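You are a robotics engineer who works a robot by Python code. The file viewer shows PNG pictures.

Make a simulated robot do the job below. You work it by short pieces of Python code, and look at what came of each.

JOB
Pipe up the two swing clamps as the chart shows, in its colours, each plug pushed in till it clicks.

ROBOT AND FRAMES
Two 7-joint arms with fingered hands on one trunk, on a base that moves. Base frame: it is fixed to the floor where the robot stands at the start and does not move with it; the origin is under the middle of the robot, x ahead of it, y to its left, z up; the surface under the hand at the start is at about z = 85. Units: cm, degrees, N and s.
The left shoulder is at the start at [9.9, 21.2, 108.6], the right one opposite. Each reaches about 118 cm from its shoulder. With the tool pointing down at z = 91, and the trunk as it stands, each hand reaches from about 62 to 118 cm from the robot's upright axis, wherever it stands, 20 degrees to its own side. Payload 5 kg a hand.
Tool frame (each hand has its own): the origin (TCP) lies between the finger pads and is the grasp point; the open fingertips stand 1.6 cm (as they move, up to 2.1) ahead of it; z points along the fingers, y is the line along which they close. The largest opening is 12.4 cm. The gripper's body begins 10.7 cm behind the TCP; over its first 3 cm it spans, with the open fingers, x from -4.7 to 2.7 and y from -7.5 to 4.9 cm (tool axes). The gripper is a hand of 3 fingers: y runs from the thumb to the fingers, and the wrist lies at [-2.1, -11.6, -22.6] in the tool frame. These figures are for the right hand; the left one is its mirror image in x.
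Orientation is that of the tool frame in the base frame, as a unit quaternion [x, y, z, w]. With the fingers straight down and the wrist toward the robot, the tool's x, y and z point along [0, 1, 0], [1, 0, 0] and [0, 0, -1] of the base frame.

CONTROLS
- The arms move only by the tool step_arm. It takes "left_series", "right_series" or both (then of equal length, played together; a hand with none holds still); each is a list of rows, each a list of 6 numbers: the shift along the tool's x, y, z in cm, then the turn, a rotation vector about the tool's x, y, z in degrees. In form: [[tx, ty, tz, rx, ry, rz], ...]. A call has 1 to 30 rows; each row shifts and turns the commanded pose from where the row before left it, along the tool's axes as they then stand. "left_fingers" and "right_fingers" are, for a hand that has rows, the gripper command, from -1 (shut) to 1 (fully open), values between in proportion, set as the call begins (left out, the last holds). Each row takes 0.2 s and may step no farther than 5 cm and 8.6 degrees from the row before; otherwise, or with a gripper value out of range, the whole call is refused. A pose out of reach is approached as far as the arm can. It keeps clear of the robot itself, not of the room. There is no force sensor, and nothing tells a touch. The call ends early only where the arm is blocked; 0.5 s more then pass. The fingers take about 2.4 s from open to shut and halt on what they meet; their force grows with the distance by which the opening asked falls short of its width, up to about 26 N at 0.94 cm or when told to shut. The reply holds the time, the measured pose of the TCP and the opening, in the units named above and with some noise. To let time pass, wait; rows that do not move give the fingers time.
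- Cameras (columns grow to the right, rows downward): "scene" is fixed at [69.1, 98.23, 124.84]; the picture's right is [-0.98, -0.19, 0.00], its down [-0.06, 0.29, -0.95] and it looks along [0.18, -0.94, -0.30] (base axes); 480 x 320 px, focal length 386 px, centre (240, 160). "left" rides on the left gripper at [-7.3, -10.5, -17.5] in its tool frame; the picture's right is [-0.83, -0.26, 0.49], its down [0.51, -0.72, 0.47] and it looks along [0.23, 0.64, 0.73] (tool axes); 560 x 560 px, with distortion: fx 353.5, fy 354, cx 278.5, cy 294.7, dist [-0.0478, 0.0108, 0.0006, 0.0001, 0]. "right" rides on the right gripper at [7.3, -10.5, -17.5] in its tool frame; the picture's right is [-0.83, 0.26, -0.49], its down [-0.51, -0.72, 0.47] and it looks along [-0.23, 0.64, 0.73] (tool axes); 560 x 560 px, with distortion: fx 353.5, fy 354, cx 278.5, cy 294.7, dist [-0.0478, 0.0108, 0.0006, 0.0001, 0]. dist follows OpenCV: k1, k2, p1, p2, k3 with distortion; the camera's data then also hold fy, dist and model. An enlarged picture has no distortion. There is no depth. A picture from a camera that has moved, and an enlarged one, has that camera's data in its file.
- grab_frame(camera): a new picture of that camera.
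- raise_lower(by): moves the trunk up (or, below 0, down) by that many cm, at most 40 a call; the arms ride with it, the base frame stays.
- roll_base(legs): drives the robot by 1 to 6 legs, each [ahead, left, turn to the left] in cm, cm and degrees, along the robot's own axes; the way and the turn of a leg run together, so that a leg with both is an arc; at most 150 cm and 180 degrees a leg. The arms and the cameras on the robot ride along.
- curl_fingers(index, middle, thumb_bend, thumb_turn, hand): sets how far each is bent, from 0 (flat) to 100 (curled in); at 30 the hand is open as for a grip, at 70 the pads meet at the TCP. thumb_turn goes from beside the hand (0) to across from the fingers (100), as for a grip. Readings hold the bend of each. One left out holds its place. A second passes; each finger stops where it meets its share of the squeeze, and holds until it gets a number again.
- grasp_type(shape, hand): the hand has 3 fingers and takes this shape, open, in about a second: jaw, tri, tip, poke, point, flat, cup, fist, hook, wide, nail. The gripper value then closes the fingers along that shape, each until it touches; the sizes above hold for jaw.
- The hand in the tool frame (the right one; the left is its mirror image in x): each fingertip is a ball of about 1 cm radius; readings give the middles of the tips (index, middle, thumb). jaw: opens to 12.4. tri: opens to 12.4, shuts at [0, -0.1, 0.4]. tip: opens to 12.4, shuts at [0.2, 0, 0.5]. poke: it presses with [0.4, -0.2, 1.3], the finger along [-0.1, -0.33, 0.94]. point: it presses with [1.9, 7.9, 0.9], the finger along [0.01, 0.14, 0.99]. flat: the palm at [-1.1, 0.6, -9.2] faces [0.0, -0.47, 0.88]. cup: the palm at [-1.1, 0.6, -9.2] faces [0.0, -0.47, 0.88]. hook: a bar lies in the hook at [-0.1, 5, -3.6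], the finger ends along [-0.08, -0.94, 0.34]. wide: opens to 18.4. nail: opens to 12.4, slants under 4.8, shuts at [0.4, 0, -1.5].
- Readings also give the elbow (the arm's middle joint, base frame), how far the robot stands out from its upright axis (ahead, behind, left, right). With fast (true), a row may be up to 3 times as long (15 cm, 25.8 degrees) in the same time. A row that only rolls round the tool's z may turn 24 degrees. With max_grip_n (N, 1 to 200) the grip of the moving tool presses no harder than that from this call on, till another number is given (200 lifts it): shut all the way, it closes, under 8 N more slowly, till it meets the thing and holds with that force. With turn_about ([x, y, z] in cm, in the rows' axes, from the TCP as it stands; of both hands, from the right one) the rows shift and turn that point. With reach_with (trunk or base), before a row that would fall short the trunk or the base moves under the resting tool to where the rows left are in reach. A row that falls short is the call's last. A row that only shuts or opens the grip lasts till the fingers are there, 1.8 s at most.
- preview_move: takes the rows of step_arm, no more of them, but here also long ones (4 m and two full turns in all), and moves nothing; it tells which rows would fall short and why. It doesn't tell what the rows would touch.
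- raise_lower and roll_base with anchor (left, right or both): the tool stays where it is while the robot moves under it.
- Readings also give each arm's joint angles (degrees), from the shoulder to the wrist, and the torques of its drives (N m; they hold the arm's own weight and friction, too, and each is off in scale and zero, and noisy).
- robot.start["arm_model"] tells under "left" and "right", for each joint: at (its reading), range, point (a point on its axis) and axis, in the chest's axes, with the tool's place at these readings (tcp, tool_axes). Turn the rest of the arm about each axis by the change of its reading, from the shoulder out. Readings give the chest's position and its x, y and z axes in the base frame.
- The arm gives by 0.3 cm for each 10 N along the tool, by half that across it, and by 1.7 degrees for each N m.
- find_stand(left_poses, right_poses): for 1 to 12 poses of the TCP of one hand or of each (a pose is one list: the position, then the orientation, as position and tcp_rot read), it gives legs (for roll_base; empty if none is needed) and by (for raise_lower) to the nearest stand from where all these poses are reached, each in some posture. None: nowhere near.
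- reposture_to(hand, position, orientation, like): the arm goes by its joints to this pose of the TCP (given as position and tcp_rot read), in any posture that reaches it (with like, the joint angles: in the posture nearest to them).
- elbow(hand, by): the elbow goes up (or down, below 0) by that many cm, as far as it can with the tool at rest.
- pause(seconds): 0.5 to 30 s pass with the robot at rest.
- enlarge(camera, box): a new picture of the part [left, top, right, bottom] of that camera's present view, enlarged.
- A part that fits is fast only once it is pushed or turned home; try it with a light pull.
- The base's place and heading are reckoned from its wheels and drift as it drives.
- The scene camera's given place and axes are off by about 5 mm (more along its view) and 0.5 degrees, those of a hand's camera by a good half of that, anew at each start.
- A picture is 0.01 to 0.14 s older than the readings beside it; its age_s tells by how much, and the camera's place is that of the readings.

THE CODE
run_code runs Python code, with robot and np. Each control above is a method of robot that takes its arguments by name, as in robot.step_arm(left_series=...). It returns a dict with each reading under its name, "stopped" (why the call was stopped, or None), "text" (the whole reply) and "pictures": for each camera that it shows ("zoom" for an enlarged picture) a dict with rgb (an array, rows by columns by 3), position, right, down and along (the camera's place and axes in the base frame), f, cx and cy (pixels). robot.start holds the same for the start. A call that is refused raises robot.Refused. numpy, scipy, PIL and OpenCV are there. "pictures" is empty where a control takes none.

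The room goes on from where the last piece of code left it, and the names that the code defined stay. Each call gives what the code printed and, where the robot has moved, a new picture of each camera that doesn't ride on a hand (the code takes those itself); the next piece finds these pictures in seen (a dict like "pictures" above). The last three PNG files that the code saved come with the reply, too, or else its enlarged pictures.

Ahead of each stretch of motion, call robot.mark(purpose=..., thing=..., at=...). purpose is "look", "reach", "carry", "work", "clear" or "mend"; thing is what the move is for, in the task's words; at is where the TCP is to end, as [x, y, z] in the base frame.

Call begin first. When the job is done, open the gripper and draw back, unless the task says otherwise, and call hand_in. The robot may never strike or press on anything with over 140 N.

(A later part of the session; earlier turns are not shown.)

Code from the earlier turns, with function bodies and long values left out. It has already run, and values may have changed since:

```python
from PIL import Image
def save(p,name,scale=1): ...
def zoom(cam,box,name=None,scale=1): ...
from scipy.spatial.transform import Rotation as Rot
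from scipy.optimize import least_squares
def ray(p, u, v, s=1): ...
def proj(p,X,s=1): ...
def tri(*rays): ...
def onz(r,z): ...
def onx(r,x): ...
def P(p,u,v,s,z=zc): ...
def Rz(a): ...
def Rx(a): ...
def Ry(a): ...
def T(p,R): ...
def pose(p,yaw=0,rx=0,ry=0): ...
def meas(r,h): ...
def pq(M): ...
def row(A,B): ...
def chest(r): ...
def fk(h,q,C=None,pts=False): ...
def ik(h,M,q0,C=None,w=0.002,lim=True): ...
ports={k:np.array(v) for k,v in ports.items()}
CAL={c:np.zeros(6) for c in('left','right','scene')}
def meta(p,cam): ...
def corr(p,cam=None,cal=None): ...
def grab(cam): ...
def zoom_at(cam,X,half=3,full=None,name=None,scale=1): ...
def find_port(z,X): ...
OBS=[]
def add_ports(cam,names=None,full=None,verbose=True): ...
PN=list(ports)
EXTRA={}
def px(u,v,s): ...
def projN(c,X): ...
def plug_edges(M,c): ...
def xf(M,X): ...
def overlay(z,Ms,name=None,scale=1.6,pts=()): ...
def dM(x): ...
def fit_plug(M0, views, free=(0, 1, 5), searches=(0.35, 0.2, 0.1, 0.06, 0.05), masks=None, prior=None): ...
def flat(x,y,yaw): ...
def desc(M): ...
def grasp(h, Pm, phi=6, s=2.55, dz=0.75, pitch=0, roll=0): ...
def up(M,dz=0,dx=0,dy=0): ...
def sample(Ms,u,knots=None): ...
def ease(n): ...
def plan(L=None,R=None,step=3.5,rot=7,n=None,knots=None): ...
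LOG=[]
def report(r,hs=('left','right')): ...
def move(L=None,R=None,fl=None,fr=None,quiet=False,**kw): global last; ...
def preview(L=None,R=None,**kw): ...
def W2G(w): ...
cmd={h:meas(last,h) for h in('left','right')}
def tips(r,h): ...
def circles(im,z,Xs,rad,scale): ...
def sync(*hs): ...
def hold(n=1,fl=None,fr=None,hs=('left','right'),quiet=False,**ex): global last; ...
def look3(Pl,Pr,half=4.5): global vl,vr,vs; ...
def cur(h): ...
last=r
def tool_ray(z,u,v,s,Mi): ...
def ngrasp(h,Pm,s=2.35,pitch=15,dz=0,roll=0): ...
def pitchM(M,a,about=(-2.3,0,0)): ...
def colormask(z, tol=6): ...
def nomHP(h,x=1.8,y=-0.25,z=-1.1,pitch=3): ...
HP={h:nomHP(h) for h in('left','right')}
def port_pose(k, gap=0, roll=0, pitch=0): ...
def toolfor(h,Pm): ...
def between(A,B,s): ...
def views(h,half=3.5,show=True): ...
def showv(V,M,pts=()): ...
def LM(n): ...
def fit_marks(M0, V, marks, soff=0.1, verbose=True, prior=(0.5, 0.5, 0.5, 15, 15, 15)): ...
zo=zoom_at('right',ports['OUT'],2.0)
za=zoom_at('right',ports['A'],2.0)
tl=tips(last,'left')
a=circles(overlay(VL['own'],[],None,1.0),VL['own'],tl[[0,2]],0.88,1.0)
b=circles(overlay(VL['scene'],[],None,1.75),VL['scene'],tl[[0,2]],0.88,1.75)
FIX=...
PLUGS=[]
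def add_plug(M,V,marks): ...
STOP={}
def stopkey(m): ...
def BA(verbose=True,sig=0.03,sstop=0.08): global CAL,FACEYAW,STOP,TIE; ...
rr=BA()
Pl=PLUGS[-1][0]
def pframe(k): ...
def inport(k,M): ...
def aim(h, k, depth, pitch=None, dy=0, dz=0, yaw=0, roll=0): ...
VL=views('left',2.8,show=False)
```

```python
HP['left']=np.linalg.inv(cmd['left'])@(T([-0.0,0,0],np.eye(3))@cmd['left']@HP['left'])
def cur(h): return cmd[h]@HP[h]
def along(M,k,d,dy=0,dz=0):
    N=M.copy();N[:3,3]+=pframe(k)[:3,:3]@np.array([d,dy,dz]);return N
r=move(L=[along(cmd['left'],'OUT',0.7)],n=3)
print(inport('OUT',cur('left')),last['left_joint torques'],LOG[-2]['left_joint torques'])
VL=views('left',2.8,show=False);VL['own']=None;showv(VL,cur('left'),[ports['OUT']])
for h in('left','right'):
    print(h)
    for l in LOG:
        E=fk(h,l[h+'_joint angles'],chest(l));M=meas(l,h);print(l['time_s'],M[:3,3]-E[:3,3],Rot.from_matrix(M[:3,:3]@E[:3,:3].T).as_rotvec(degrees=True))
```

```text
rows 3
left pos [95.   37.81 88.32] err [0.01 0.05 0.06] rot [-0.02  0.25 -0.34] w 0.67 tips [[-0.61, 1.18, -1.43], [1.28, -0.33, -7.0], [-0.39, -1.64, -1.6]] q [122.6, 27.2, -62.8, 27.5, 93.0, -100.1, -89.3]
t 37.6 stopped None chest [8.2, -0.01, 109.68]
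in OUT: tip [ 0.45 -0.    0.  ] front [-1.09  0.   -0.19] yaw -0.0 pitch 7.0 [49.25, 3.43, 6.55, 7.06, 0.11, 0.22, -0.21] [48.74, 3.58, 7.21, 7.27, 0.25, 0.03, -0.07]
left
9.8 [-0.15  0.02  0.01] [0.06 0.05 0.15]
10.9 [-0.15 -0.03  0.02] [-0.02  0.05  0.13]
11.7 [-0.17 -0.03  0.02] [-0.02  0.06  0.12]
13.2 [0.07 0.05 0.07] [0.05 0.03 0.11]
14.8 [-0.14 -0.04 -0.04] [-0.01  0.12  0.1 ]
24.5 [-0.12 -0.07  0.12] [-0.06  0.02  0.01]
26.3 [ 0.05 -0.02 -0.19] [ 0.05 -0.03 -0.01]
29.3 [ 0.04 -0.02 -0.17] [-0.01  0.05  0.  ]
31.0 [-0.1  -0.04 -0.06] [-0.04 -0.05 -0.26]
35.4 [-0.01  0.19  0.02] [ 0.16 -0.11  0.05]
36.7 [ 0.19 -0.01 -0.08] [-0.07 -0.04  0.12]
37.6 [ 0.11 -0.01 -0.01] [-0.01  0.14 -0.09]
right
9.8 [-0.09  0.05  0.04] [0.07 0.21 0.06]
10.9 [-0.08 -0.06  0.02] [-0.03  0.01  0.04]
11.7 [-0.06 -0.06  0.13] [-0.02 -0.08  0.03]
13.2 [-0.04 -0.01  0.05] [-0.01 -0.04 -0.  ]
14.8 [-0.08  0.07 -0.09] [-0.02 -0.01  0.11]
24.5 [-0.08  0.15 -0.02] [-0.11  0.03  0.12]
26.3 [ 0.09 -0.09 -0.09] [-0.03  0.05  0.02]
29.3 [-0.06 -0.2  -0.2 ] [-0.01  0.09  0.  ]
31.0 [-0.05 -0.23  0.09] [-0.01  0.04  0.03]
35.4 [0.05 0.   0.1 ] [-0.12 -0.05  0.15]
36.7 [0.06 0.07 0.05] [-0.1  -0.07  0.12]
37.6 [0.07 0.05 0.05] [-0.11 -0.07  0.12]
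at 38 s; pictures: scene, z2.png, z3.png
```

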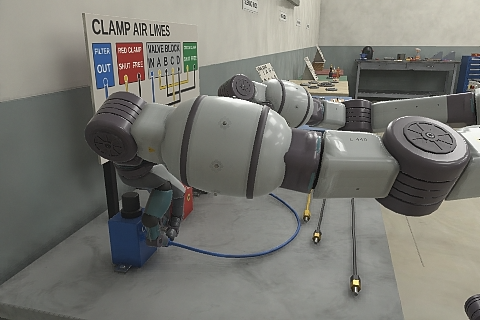

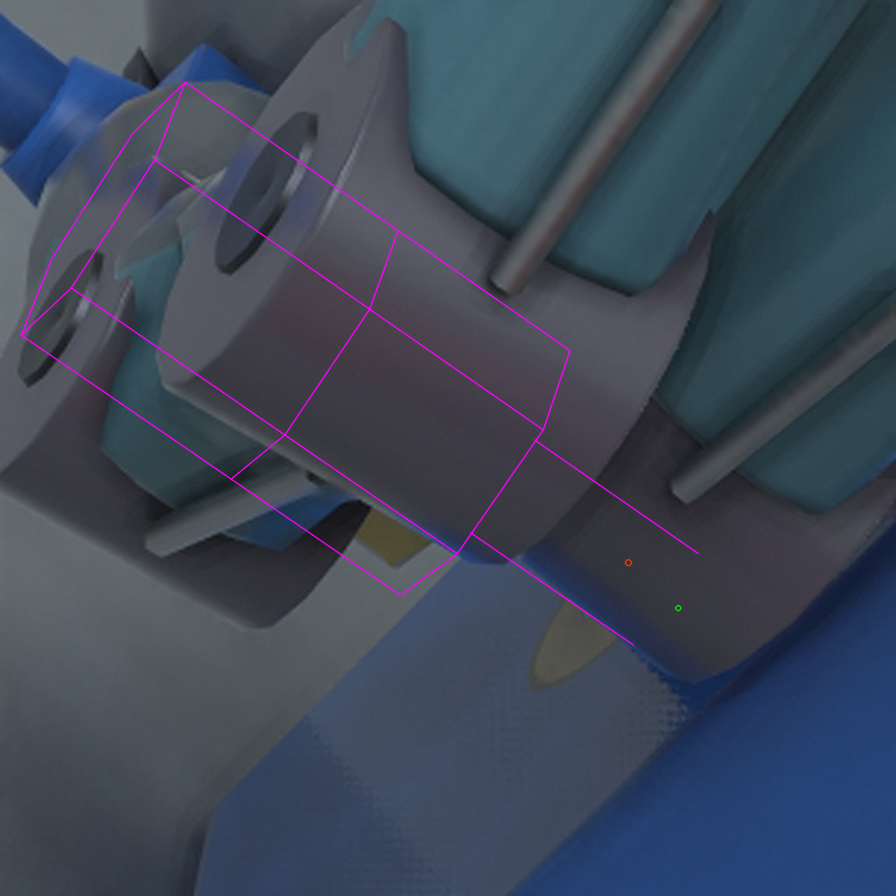

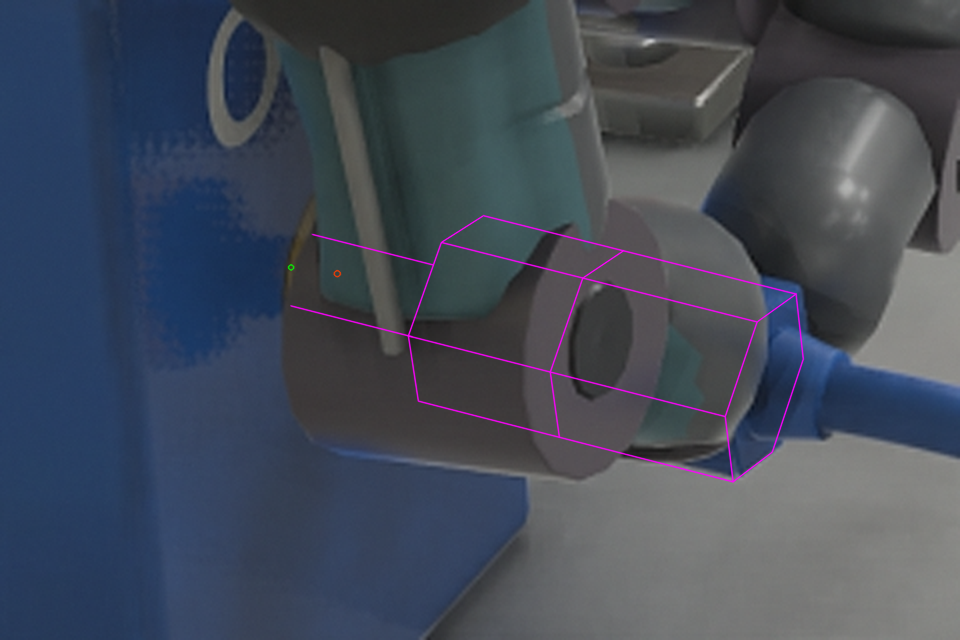

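```python
def est(h,r=None):
    r=r or last;E=fk(h,r[h+'_joint angles'],chest(r));M=meas(r,h)
    N=between(E,M,0.5);N[:3,3]=0.65*E[:3,3]+0.35*M[:3,3];return N
def pinch_pose(h,k,M0,pp,x,y,z,dp):
    # M0 leaned back by dp about the pinch axis, the pinch point pp (tool frame) put at (x,y,z) of the port frame
    sg=1 if h=='left' else -1
    Rn=M0[:3,:3]@Ry(sg*dp);return T(xf(pframe(k),np.array([x,y,z]))-Rn@pp,Rn)
pp=xf(HP['left'],np.array([-2.55,0,0]));M0=cmd['left'].copy();print(pp,xf(np.linalg.inv(pframe('OUT'))@M0,pp))
print(np.degrees(np.arcsin(pinch_pose('left','OUT',M0,pp,-3,0,0,12)[2,0])))
r=move(L=[pinch_pose('left','OUT',M0,pp,-3.25,0,-0.2,3),pinch_pose('left','OUT',M0,pp,-2.85,0,-0.03,13)],step=0.5,rot=2.5)
def pinch_now(h,k,pp): return xf(np.linalg.inv(pframe(k))@est(h),pp)
print(pinch_now('left','OUT',pp),last['left_joint torques'])
def seatviews(h,k,gap=0,roll=0,half=2.8):
    o='right' if h=='left' else 'left';Pm=port_pose(k,gap,roll);X=xf(Pm,np.array([-1.2,0,0]))
    V=dict(own=zoom_at(h,X,half+.5),other=zoom_at(o,X,half),scene=zoom_at('scene',X,half));showv(V,Pm,[ports[k]]);return V
VL=seatviews('left','OUT',0.3,10)
```

```text
[-0.43 -0.25 -0.76] [-3.62  0.   -0.5 ]
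11.217611993281292
rows 8
left pos [95.92 37.73 88.9 ] err [0.   0.05 0.06] rot [ 0.16  0.34 -0.45] w 0.62 tips [[-0.66, 1.18, -1.44], [1.3, -0.29, -7.11], [-0.39, -1.64, -1.6]] q [117.6, 36.3, -60.6, 47.2, 94.0, -89.7, -87.4]
t 39.4 stopped None chest [8.23, -0.03, 110.04]
[-2.87  0.05  0.  ] [49.01, 4.08, 12.56, 7.43, 0.61, 1.16, -0.28]
at 39 s; pictures: scene, z1.png, z2.png, z3.png
```

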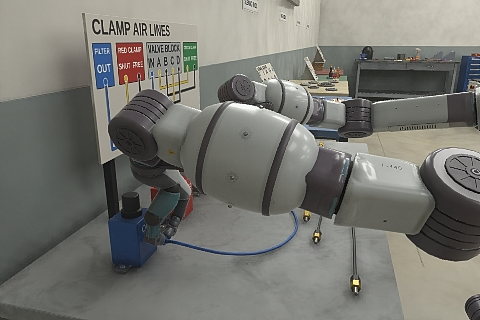

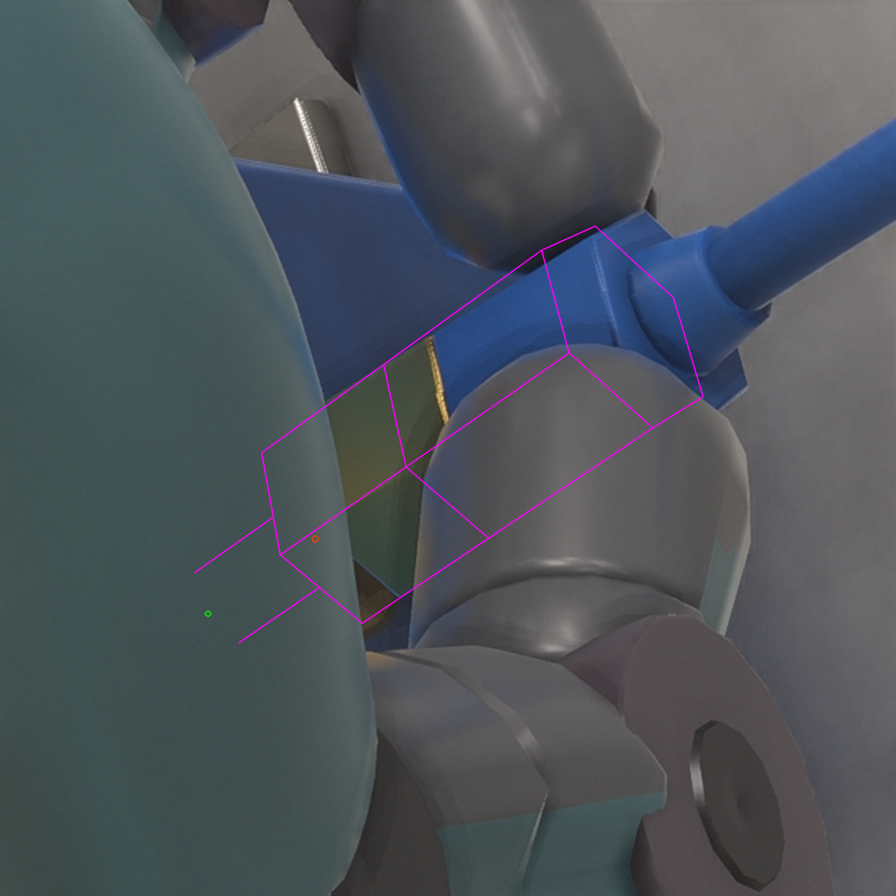

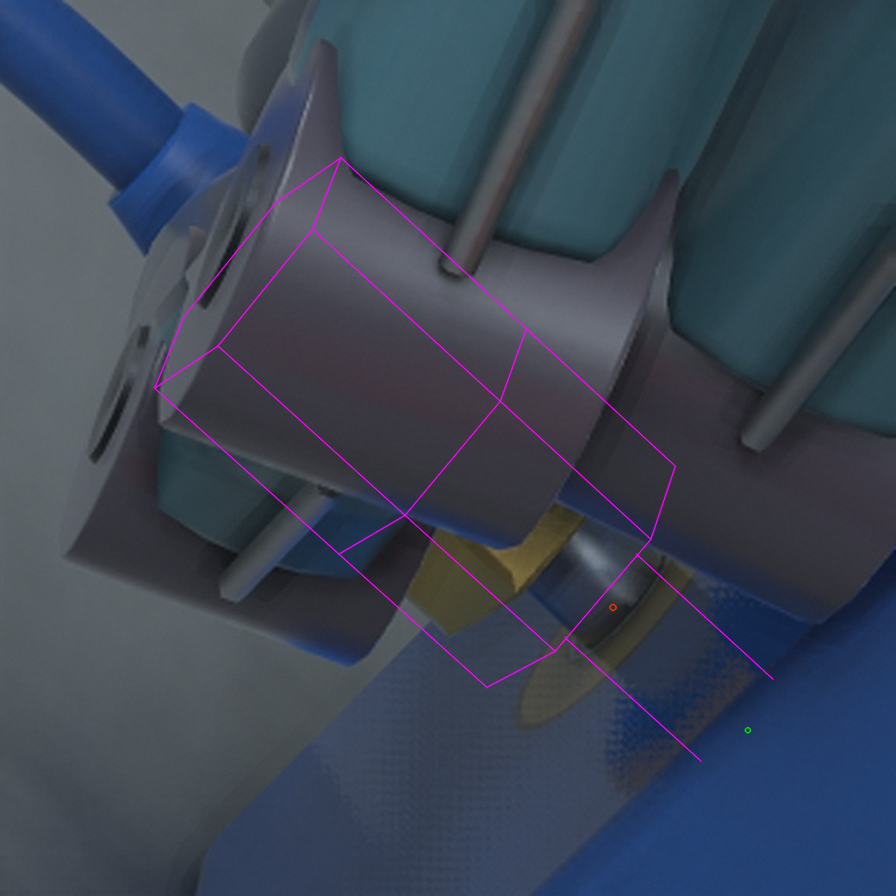

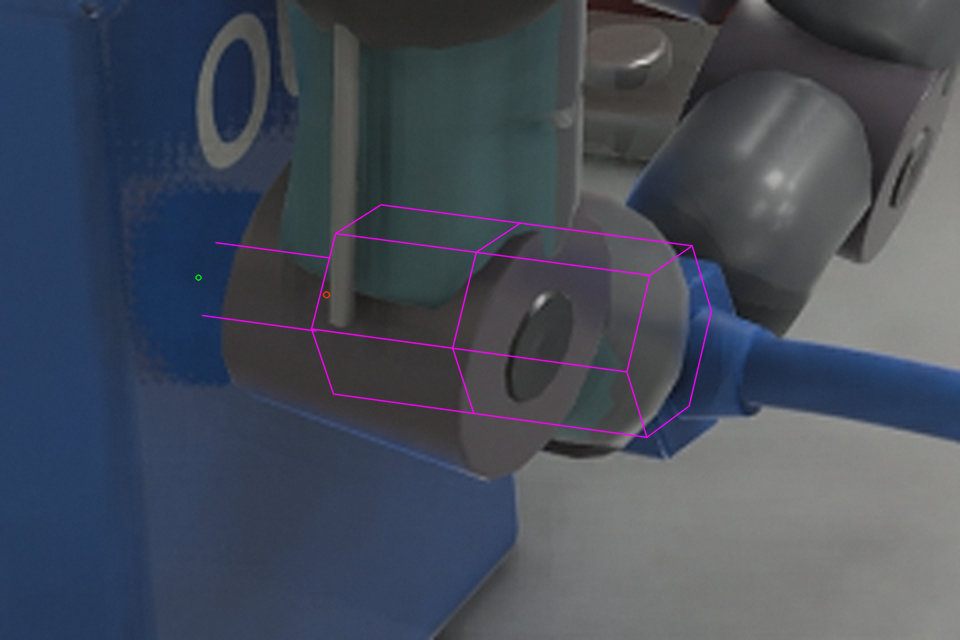

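```python
r=hold(2,fl=-1,hs=('left',),max_grip_n=26)
r=move(L=[pinch_pose('left','OUT',M0,pp,-2.3,0,0.03,16)],step=0.25,rot=2.5)
print(pinch_now('left','OUT',pp),last['left_joint torques'])
VL=seatviews('left','OUT',0.0,10)
```

```text
left pos [95.91 37.68 88.91] err [-0.01 -0.    0.07] rot [ 0.05  0.34 -0.47] w 0.59 tips [[-0.61, 1.23, -1.5], [1.3, -0.29, -7.01], [-0.26, -1.67, -1.47]] q [117.5, 36.3, -60.5, 47.1, 94.1, -89.7, -87.5]
t 40.0 stopped None chest [8.22, -0.03, 110.04]
rows 4
left pos [96.18 37.77 88.76] err [-0.32  0.13 -0.17] rot [ 0.24  0.44 -0.41] w 0.49 tips [[-0.65, 1.15, -1.4], [1.3, -0.31, -7.09], [-0.41, -1.7, -1.46]] q [116.5, 37.4, -59.7, 49.6, 93.7, -87.4, -88.1]
t 41.1 stopped None chest [8.09, 0.05, 109.9]
[-2.62  0.11 -0.21] [52.64, 4.24, 13.78, 7.04, -0.37, 4.26, -0.98]
at 41 s; pictures: scene, z1.png, z2.png, z3.png
```

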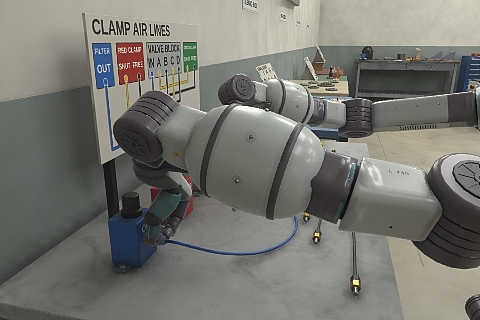

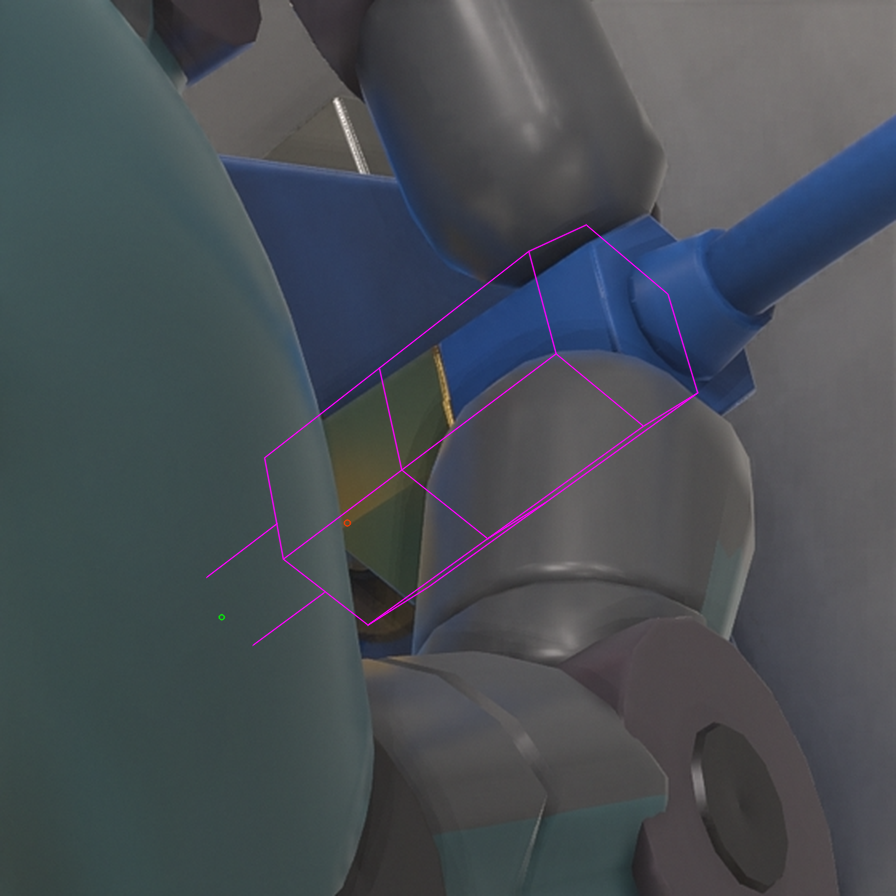

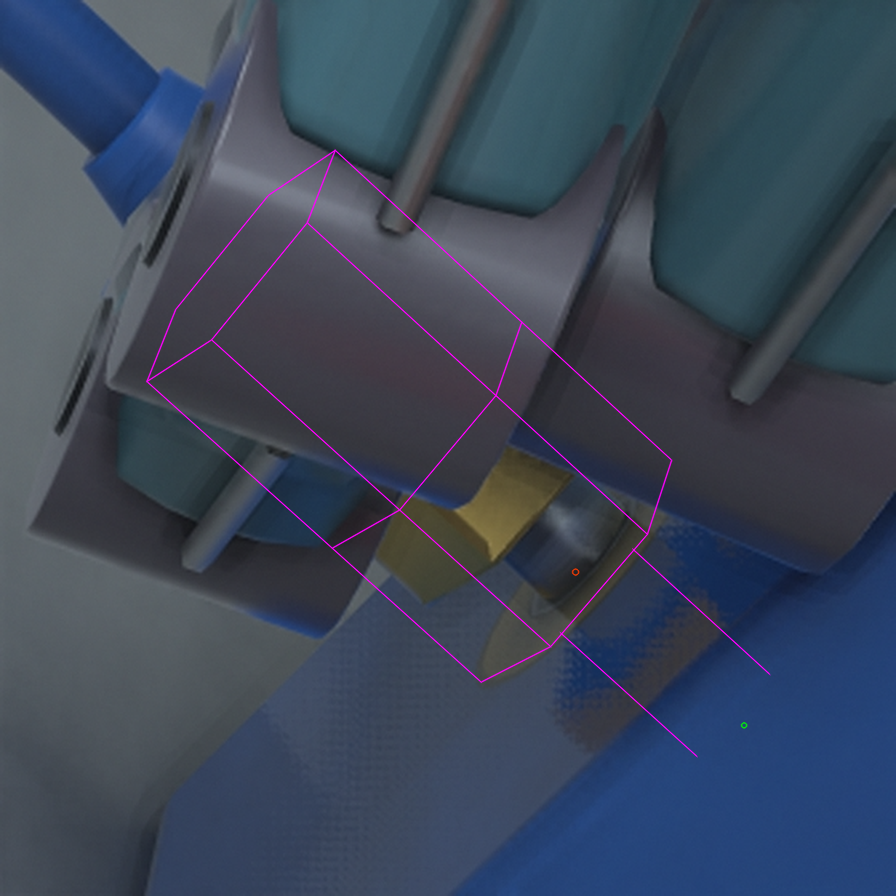

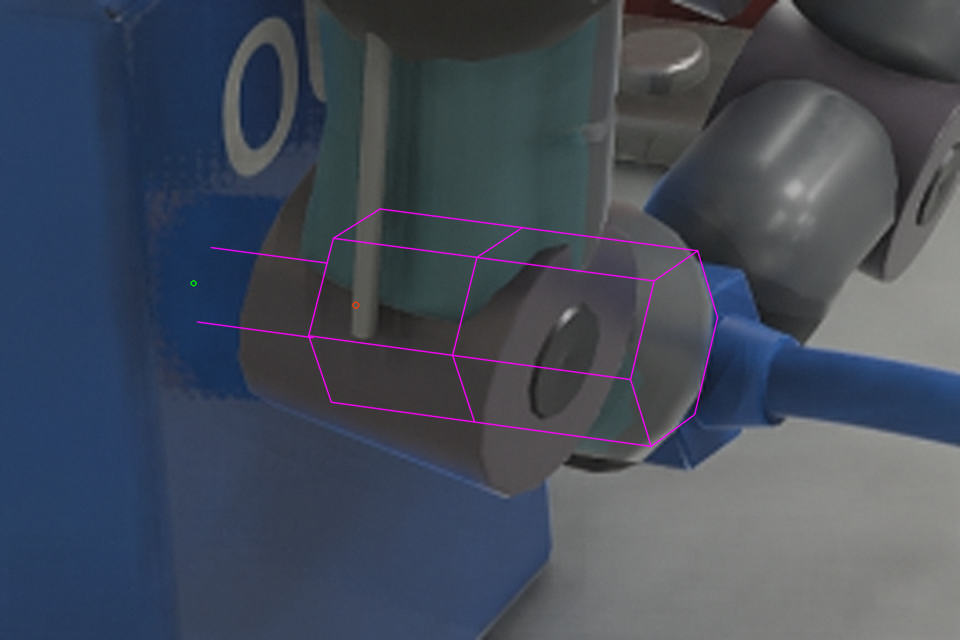

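```python
def jac(h,r):
    q=np.array(r[h+'_joint angles']);C=chest(r);p0=fk(h,q,C)[:3,3];J=[]
    for i in range(7):
        d=q.copy();d[i]+=0.5;J.append((fk(h,d,C)[:3,3]-p0)/np.radians(.5)/100)
    return np.array(J)
def force(h,r,r0):
    dt=np.array(r[h+'_joint torques'])-np.array(r0[h+'_joint torques']);w=np.array([.15,.15,.15,.2,1,1,1])
    return np.linalg.lstsq(jac(h,r)*w[:,None],dt*w,rcond=None)[0]
base=LOG[-2];print(force('left',last,base))
for x in(-2.0,-1.7):
    r=move(L=[pinch_pose('left','OUT',M0,pp,x,0,0.15,16)],n=2,quiet=True)
    F=force('left',last,base);print(x,pinch_now('left','OUT',pp),F,last['left_joint torques'],last['left_fingertips'])
    if F[0]<8 or F[0]>30: break
VL=seatviews('left','OUT',0.0,10)
```

```text
[12.66  1.07  0.02]
-2.0 [-2.4   0.05 -0.14] [15.93  0.95 -0.03] [53.55, 2.68, 14.23, 6.91, -0.55, 5.03, -1.11] [[-0.65, 1.15, -1.4], [1.3, -0.31, -7.09], [-0.52, -1.66, -1.49]]
-1.7 [-2.16  0.1  -0.04] [17.32  0.78  2.53] [55.37, 3.24, 16.15, 7.19, -0.32, 5.58, -0.9] [[-0.65, 1.15, -1.4], [1.3, -0.31, -7.09], [-0.69, -1.64, -1.49]]
at 43 s; pictures: scene, z1.png, z2.png, z3.png
```

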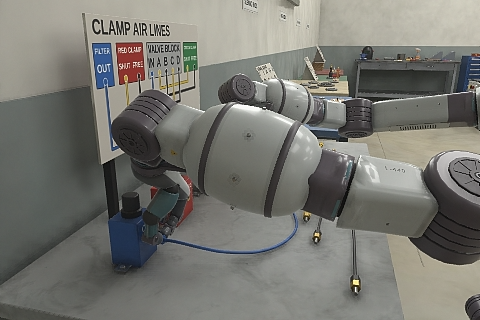

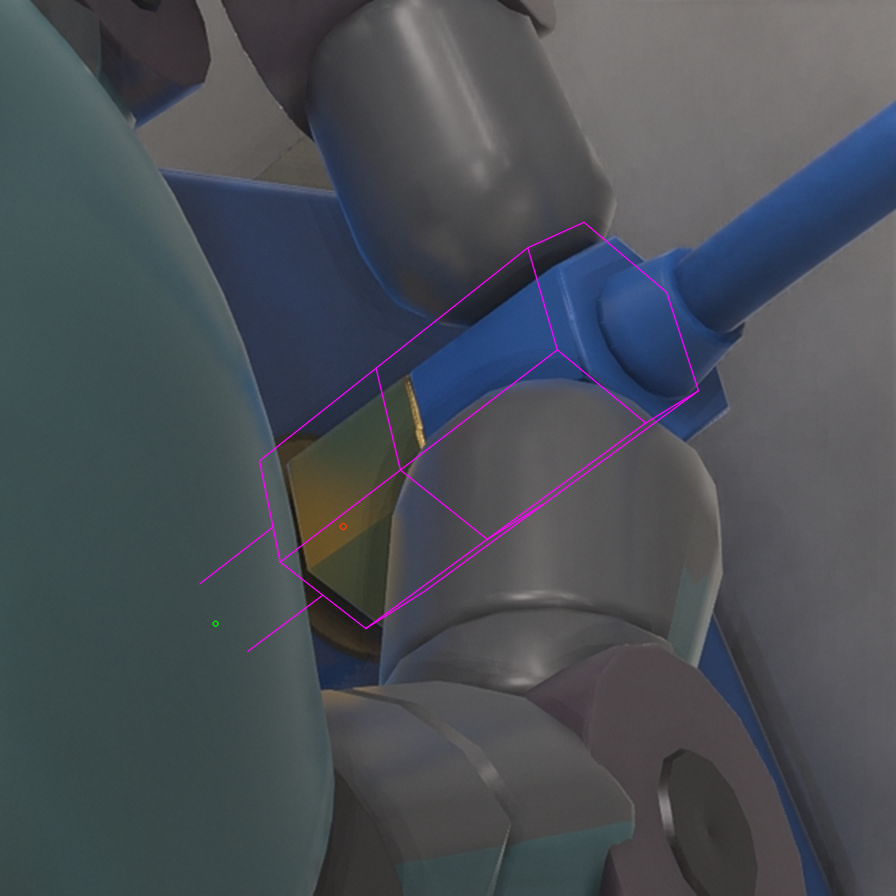

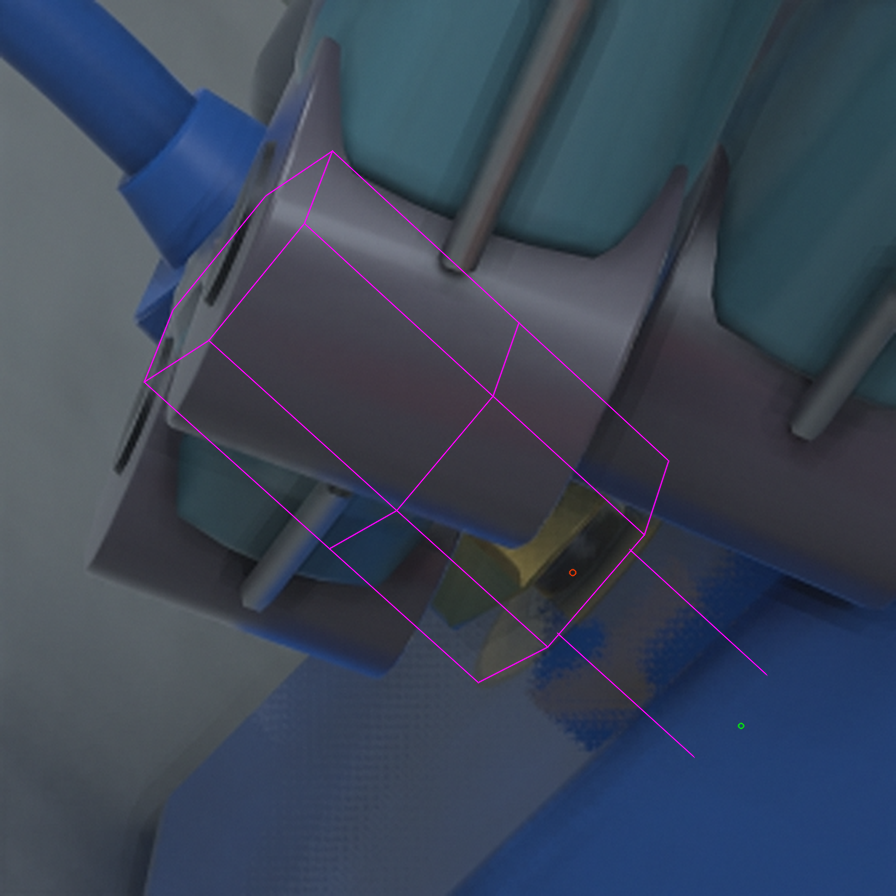

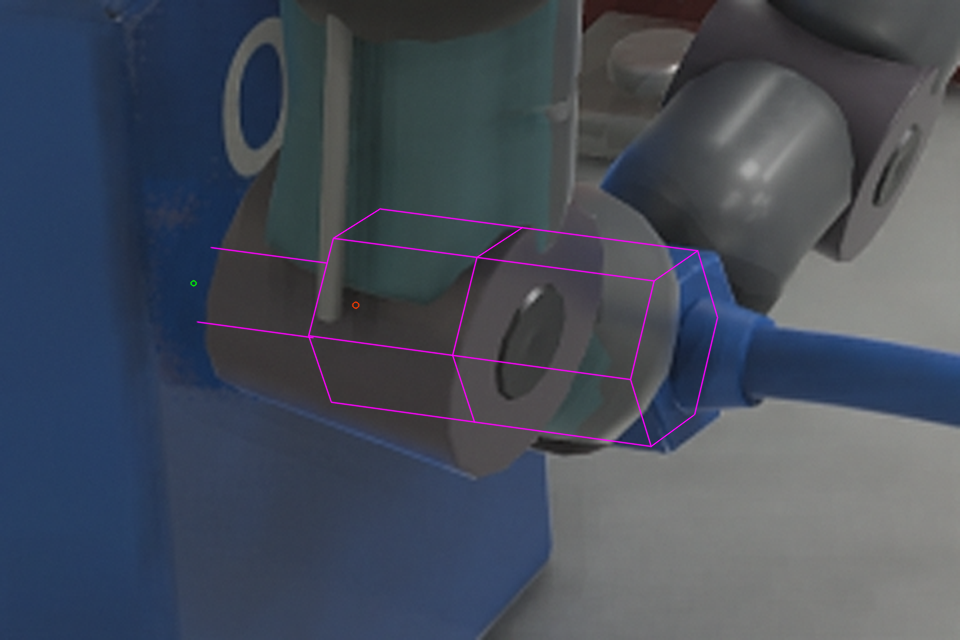

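```python
Pl,off=fit_marks(port_pose('OUT',0.3,10),VL,dict(own=dict(f2=(288,463),f1=(310,569),m2=(409,376),r2=(562,264),r3=(612,237),r5=(729,409),r0=(688,439)),scene=dict(r0=(667,453),r5=(720,416),boot=(760,360)),other=dict(f4=(457,627),f3=(521,585),boot=(160,140))))
print(inport('OUT',Pl))
# relieve the push while opening, slide back behind the shoulder
ball={'left':np.array([-0.5,-0.25,-1.5]),'right':np.array([0.5,-0.25,-1.5])}
r=move(L=[pinch_pose('left','OUT',M0,pp,-2.2,0,0.05,16)],n=3,fl=W2G(2.3))
print(force('left',last,base))
r=move(L=[pinch_pose('left','OUT',M0,ball['left'],-4.25,0,0.15,10)],step=0.8,rot=3)
r=hold(3,fl=-1,hs=('left',),max_grip_n=20)
base=last
VL=seatviews('left','OUT',0.0,10,3.3)
```

```text
front [97.74 37.73 89.63] yaw -5.9 pitch -0.9 tip [99.28 37.57 89.6 ]
 res [ -0.4   0.4   0.1   0.3  -0.8   0.5   0.    0.1   1.1  -1.8   1.2  -2.1  -1.1   0.8   1.8   1.   -0.6  -0.7 -18.7  -8.5   9.9   5.2   0.1  -0.2  -0.1   0.
  -0.3   0.8   1.5   0.3  -1.5  -1.5   1.3   0.3   0.4  -0.3   0.3   0.2  -0.2   0.   -0.2]
 offs {'own': array([ 0.18,  0.1 , -0.06]), 'scene': array([-0., -0.,  0.]), 'other': array([0.13, 0.03, 0.04])} sd [0.06 0.1  0.04 1.74 0.59 0.67]
in OUT: tip [ 1.1  -0.02  0.05] front [-0.45  0.04  0.07] yaw -2.5 pitch -0.9
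rows 3
left pos [96.7  37.5  89.16] err [ 0.1  -0.14  0.21] rot [ 0.03 -0.1  -0.71] w 2.35 tips [[-0.61, 2.06, -1.43], [1.3, -0.48, -6.48], [-0.41, -2.34, -1.61]] q [116.8, 37.0, -59.4, 48.9, 93.5, -87.3, -88.9]
t 43.7 stopped None chest [8.21, -0.05, 110.15]
[-0.59 -0.11 -3.74]
rows 4
left pos [94.76 38.   88.29] err [0.08 0.1  0.01] rot [-0.3  -0.23 -0.22] w 2.38 tips [[-0.51, 2.21, -1.45], [1.28, -0.45, -5.56], [-0.3, -2.37, -1.62]] q [116.9, 36.6, -59.9, 47.5, 94.1, -91.5, -85.9]
t 44.9 stopped None chest [8.24, -0.05, 110.14]
left pos [94.78 37.97 88.29] err [0.1  0.07 0.01] rot [-0.3  -0.23 -0.22] w 0.02 tips [[-0.75, 0.88, -1.44], [1.25, -0.58, -6.84], [-0.28, -1.28, -1.56]] q [116.9, 36.6, -59.9, 47.5, 94.1, -91.5, -85.9]
t 47.2 stopped None chest [8.24, -0.07, 110.14]
at 47 s; pictures: scene, z1.png, z2.png, z3.png
```

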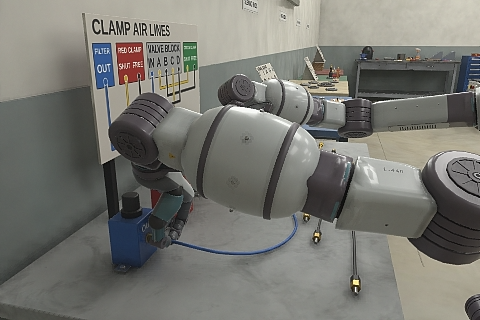

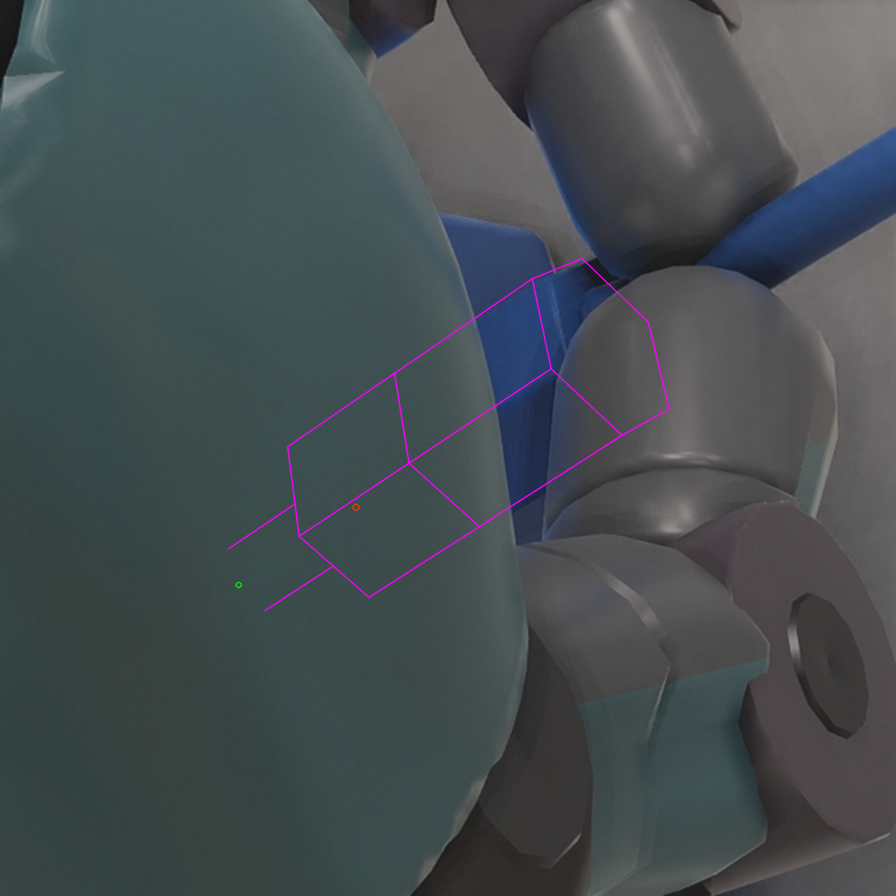

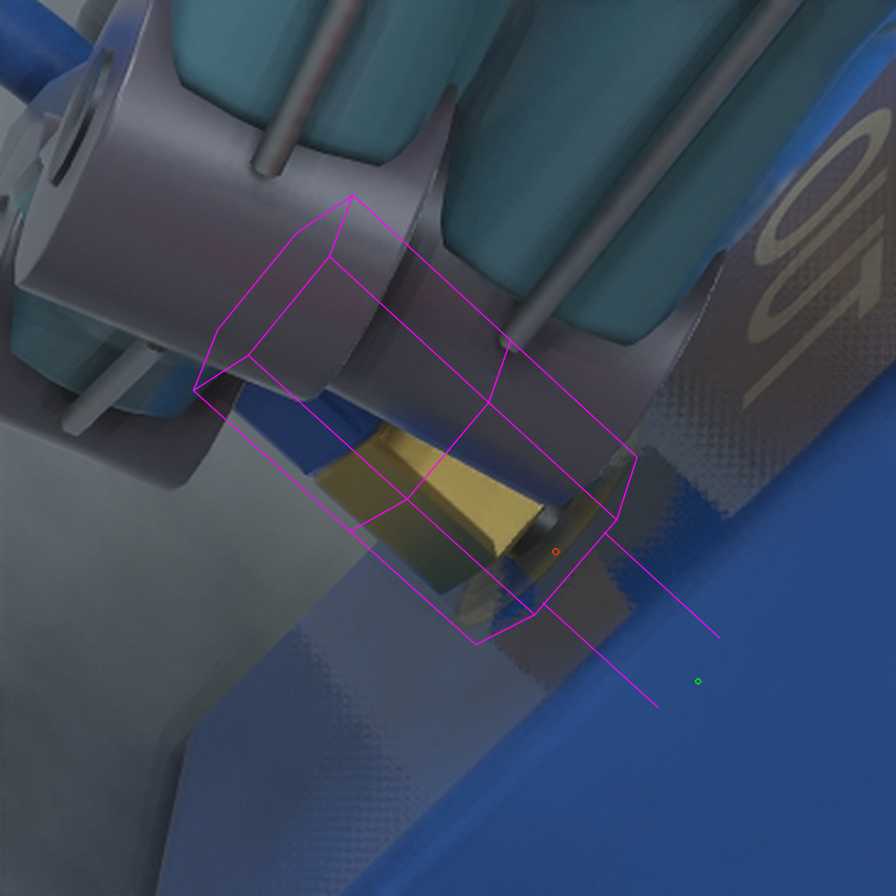

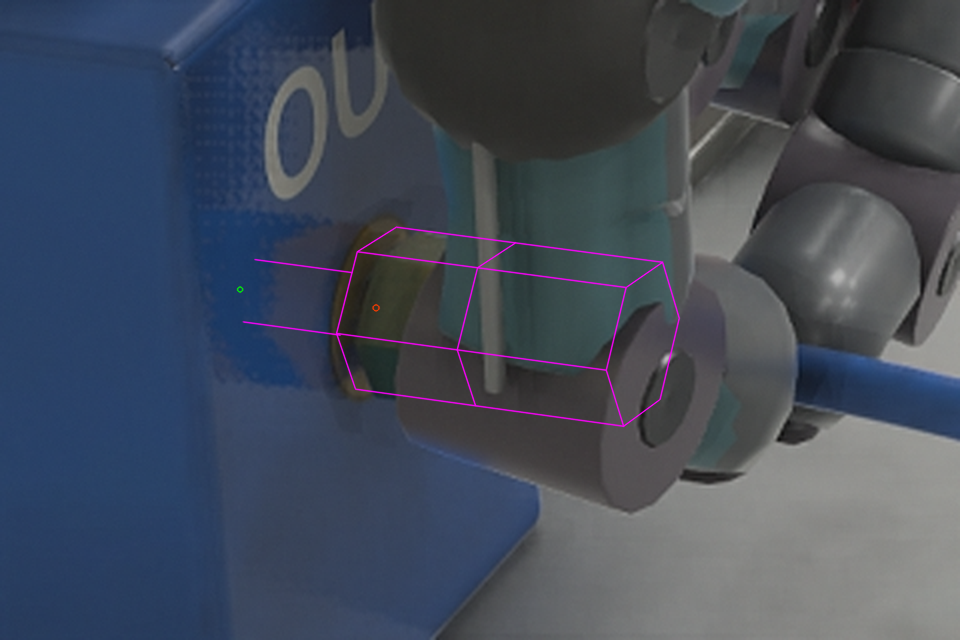

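```python
def press(h,k,steps,fmax=28,base=None):
    base=base or last;out=[]
    for d in steps:
        r=move(**{h[0].upper():[along(cmd[h],k,d)]},n=2,quiet=True)
        F=pframe(k)[:3,:3].T@force(h,last,base);tp=xf(np.linalg.inv(pframe(k))@est(h),np.array(last[h+'_fingertips'])[[0,2]])
        print('cmd x %.2f'%xf(np.linalg.inv(pframe(k))@cmd[h],ball[h])[0],'tips',tp[0],tp[1],'F',F,'w',last[h+'_gripper_width'])
        if F[0]>fmax or r['stopped']: break
press('left','OUT',[0.5,0.35,0.35])
VL=seatviews('left','OUT',0.0,10,3.3)
```

```text
cmd x -3.75 tips [-4.02 -1.04 -0.  ] [-3.99  0.92  0.71] F [11.27  0.32  0.5 ] w 0.02
cmd x -3.40 tips [-3.76 -1.05 -0.04] [-3.73  0.92  0.68] F [16.51  2.08  1.66] w 0.02
cmd x -3.05 tips [-3.72 -0.88 -0.02] [-3.7   1.09  0.7 ] F [23.52  1.87  2.32] w 0.02
at 50 s; pictures: scene, z1.png, z2.png, z3.png
```

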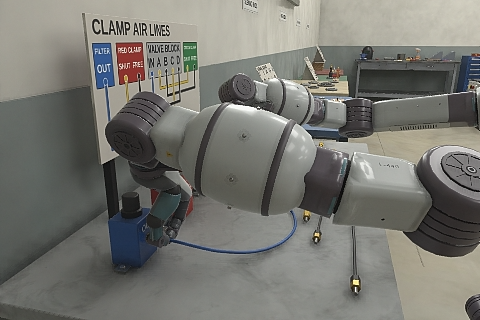

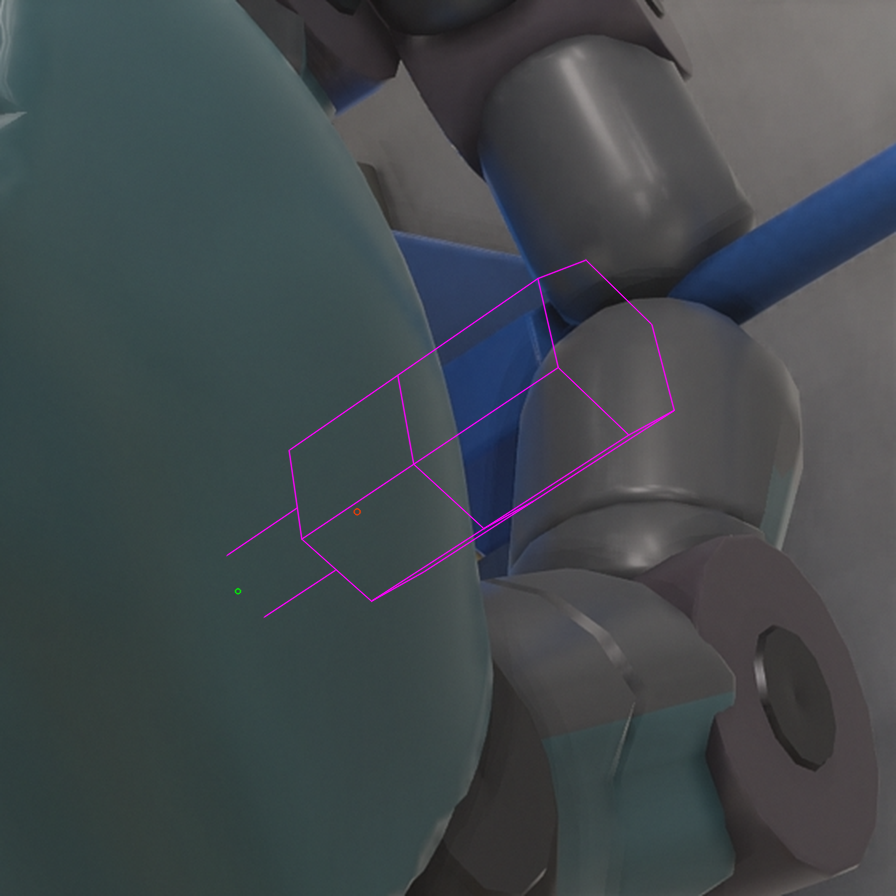

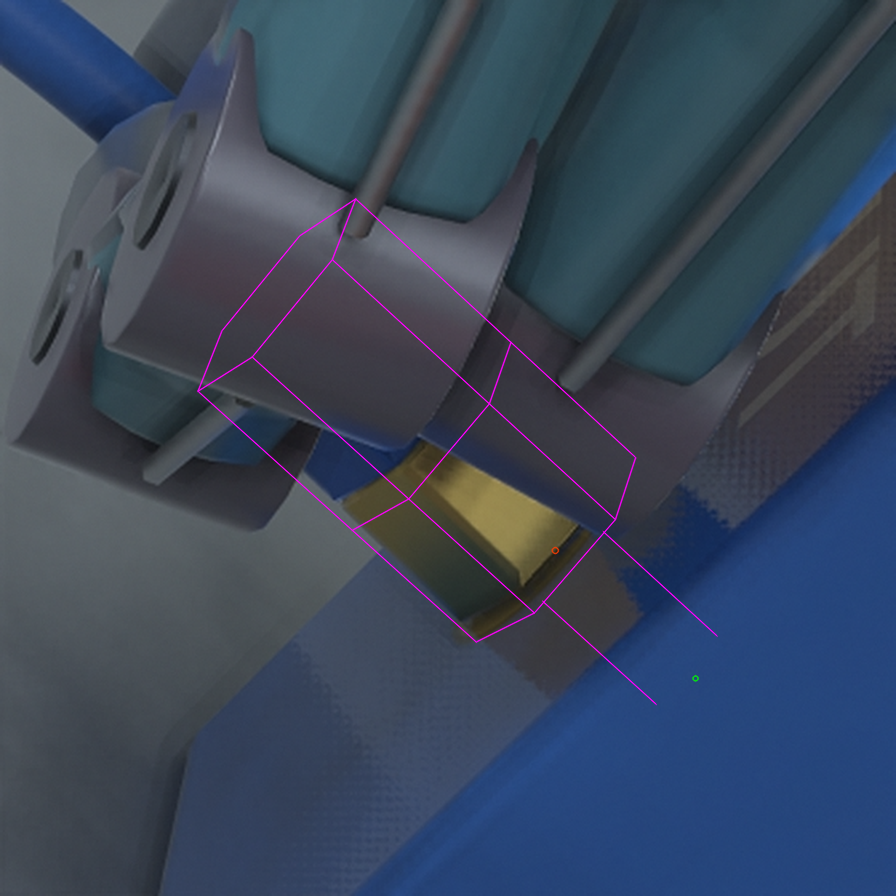

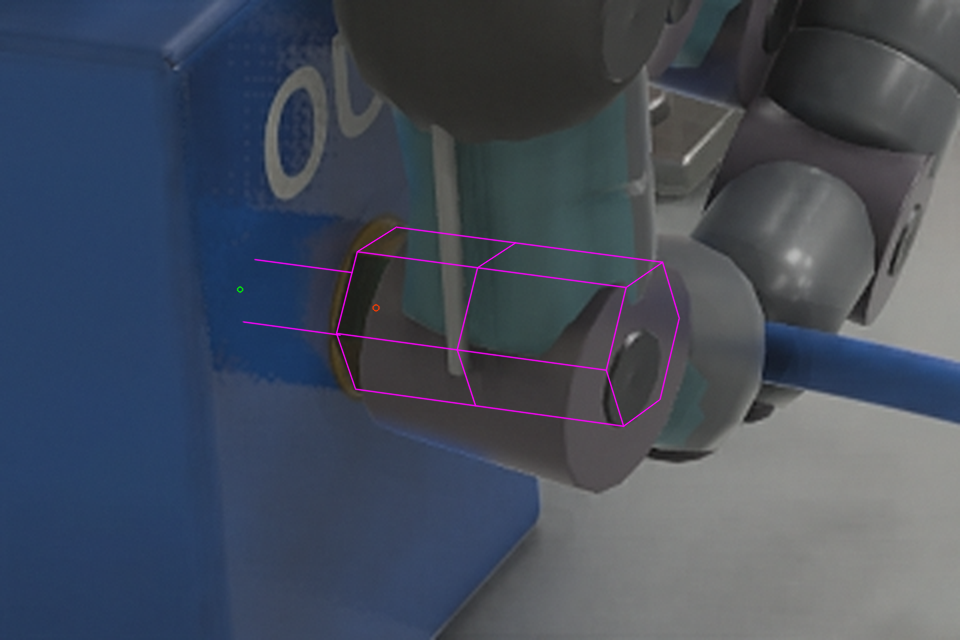

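```python
def strip(ims,name):
    h=min(i.shape[0] for i in ims);Image.fromarray(np.hstack([np.array(Image.fromarray(i.astype(np.uint8)).resize((int(i.shape[1]*h/i.shape[0]),h))) for i in ims])).save(name)
def pv(cam,k,half=1.8): 
    z=zoom_at(cam,xf(pframe(k),np.array([-0.5,0,0])),half);return z['rgb']
a=[pv('right','OUT')]
press('left','OUT',[0.3],base=base);a.append(pv('right','OUT'))
press('left','OUT',[-1.5],base=base);a.append(pv('right','OUT'))
strip(a,'z1.png')
```

```text
cmd x -2.75 tips [-3.67 -1.04  0.14] [-3.59  0.93  0.72] F [30.38  2.63  2.83] w 0.02
cmd x -4.25 tips [-4.01 -1.07  0.06] [-3.95  0.86  0.59] F [-5.4  -2.53  0.42] w 0.02
at 51 s; pictures: scene, z1.png
```

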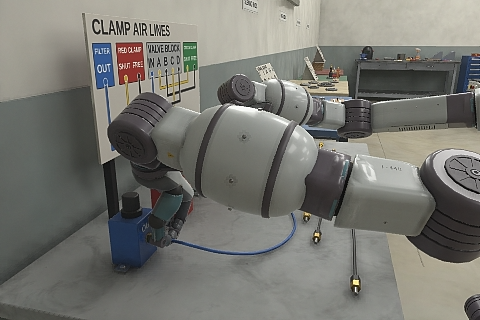

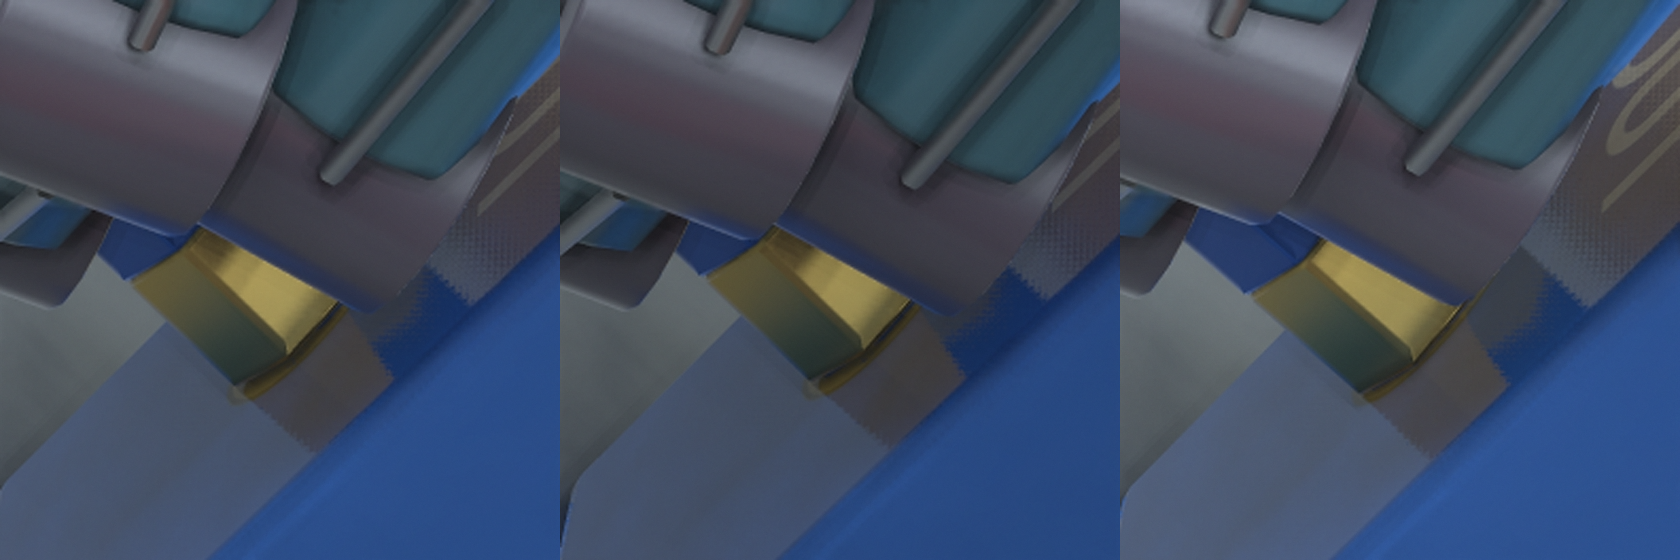

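```python
Y1L=flat(69.4,15.5,85.5)
Lh=up(ngrasp('left',Y1L,pitch=10),9)
robot.mark(purpose='clear',thing='blue plug in filter OUT',at=list(map(float,Lh[:3,3])))
r=hold(3,fl=W2G(2.8),hs=('left',),quiet=True)
A=along(up(cmd['left'],3.5),'OUT',-1.0)
print(preview(L=[A,up(between(A,Lh,0.5),3),Lh]))
r=move(L=[A,up(between(A,Lh,0.5),3),Lh],step=3.5,rot=7)
HP['right']=pitchM(nomHP('right',2.05,-0.22,-1.1,-8),0)
VR=views('right',2.8,show=False);showv(VR,cur('right'),[ports['IN']])
```

```text
every row is in reach
left fingertips at the last pose, as now bent (base frame): [[71.8, 13.0, 95.1], [69.1, 14.2, 99.5], [66.9, 13.5, 95.3]]
rows 20
left pos [69.53 13.9  93.66] err [0.02 0.19 0.12] rot [-0.01 -0.   -0.14] w 2.9 tips [[-0.38, 2.42, -1.41], [1.32, -0.39, -5.76], [-0.37, -2.49, -1.71]] q [115.3, 46.2, -67.0, 124.6, 53.8, -100.4, 59.8]
t 56.7 stopped None chest [8.26, 0.01, 109.88]
at 57 s; pictures: scene, z1.png, z2.png, z3.png
```

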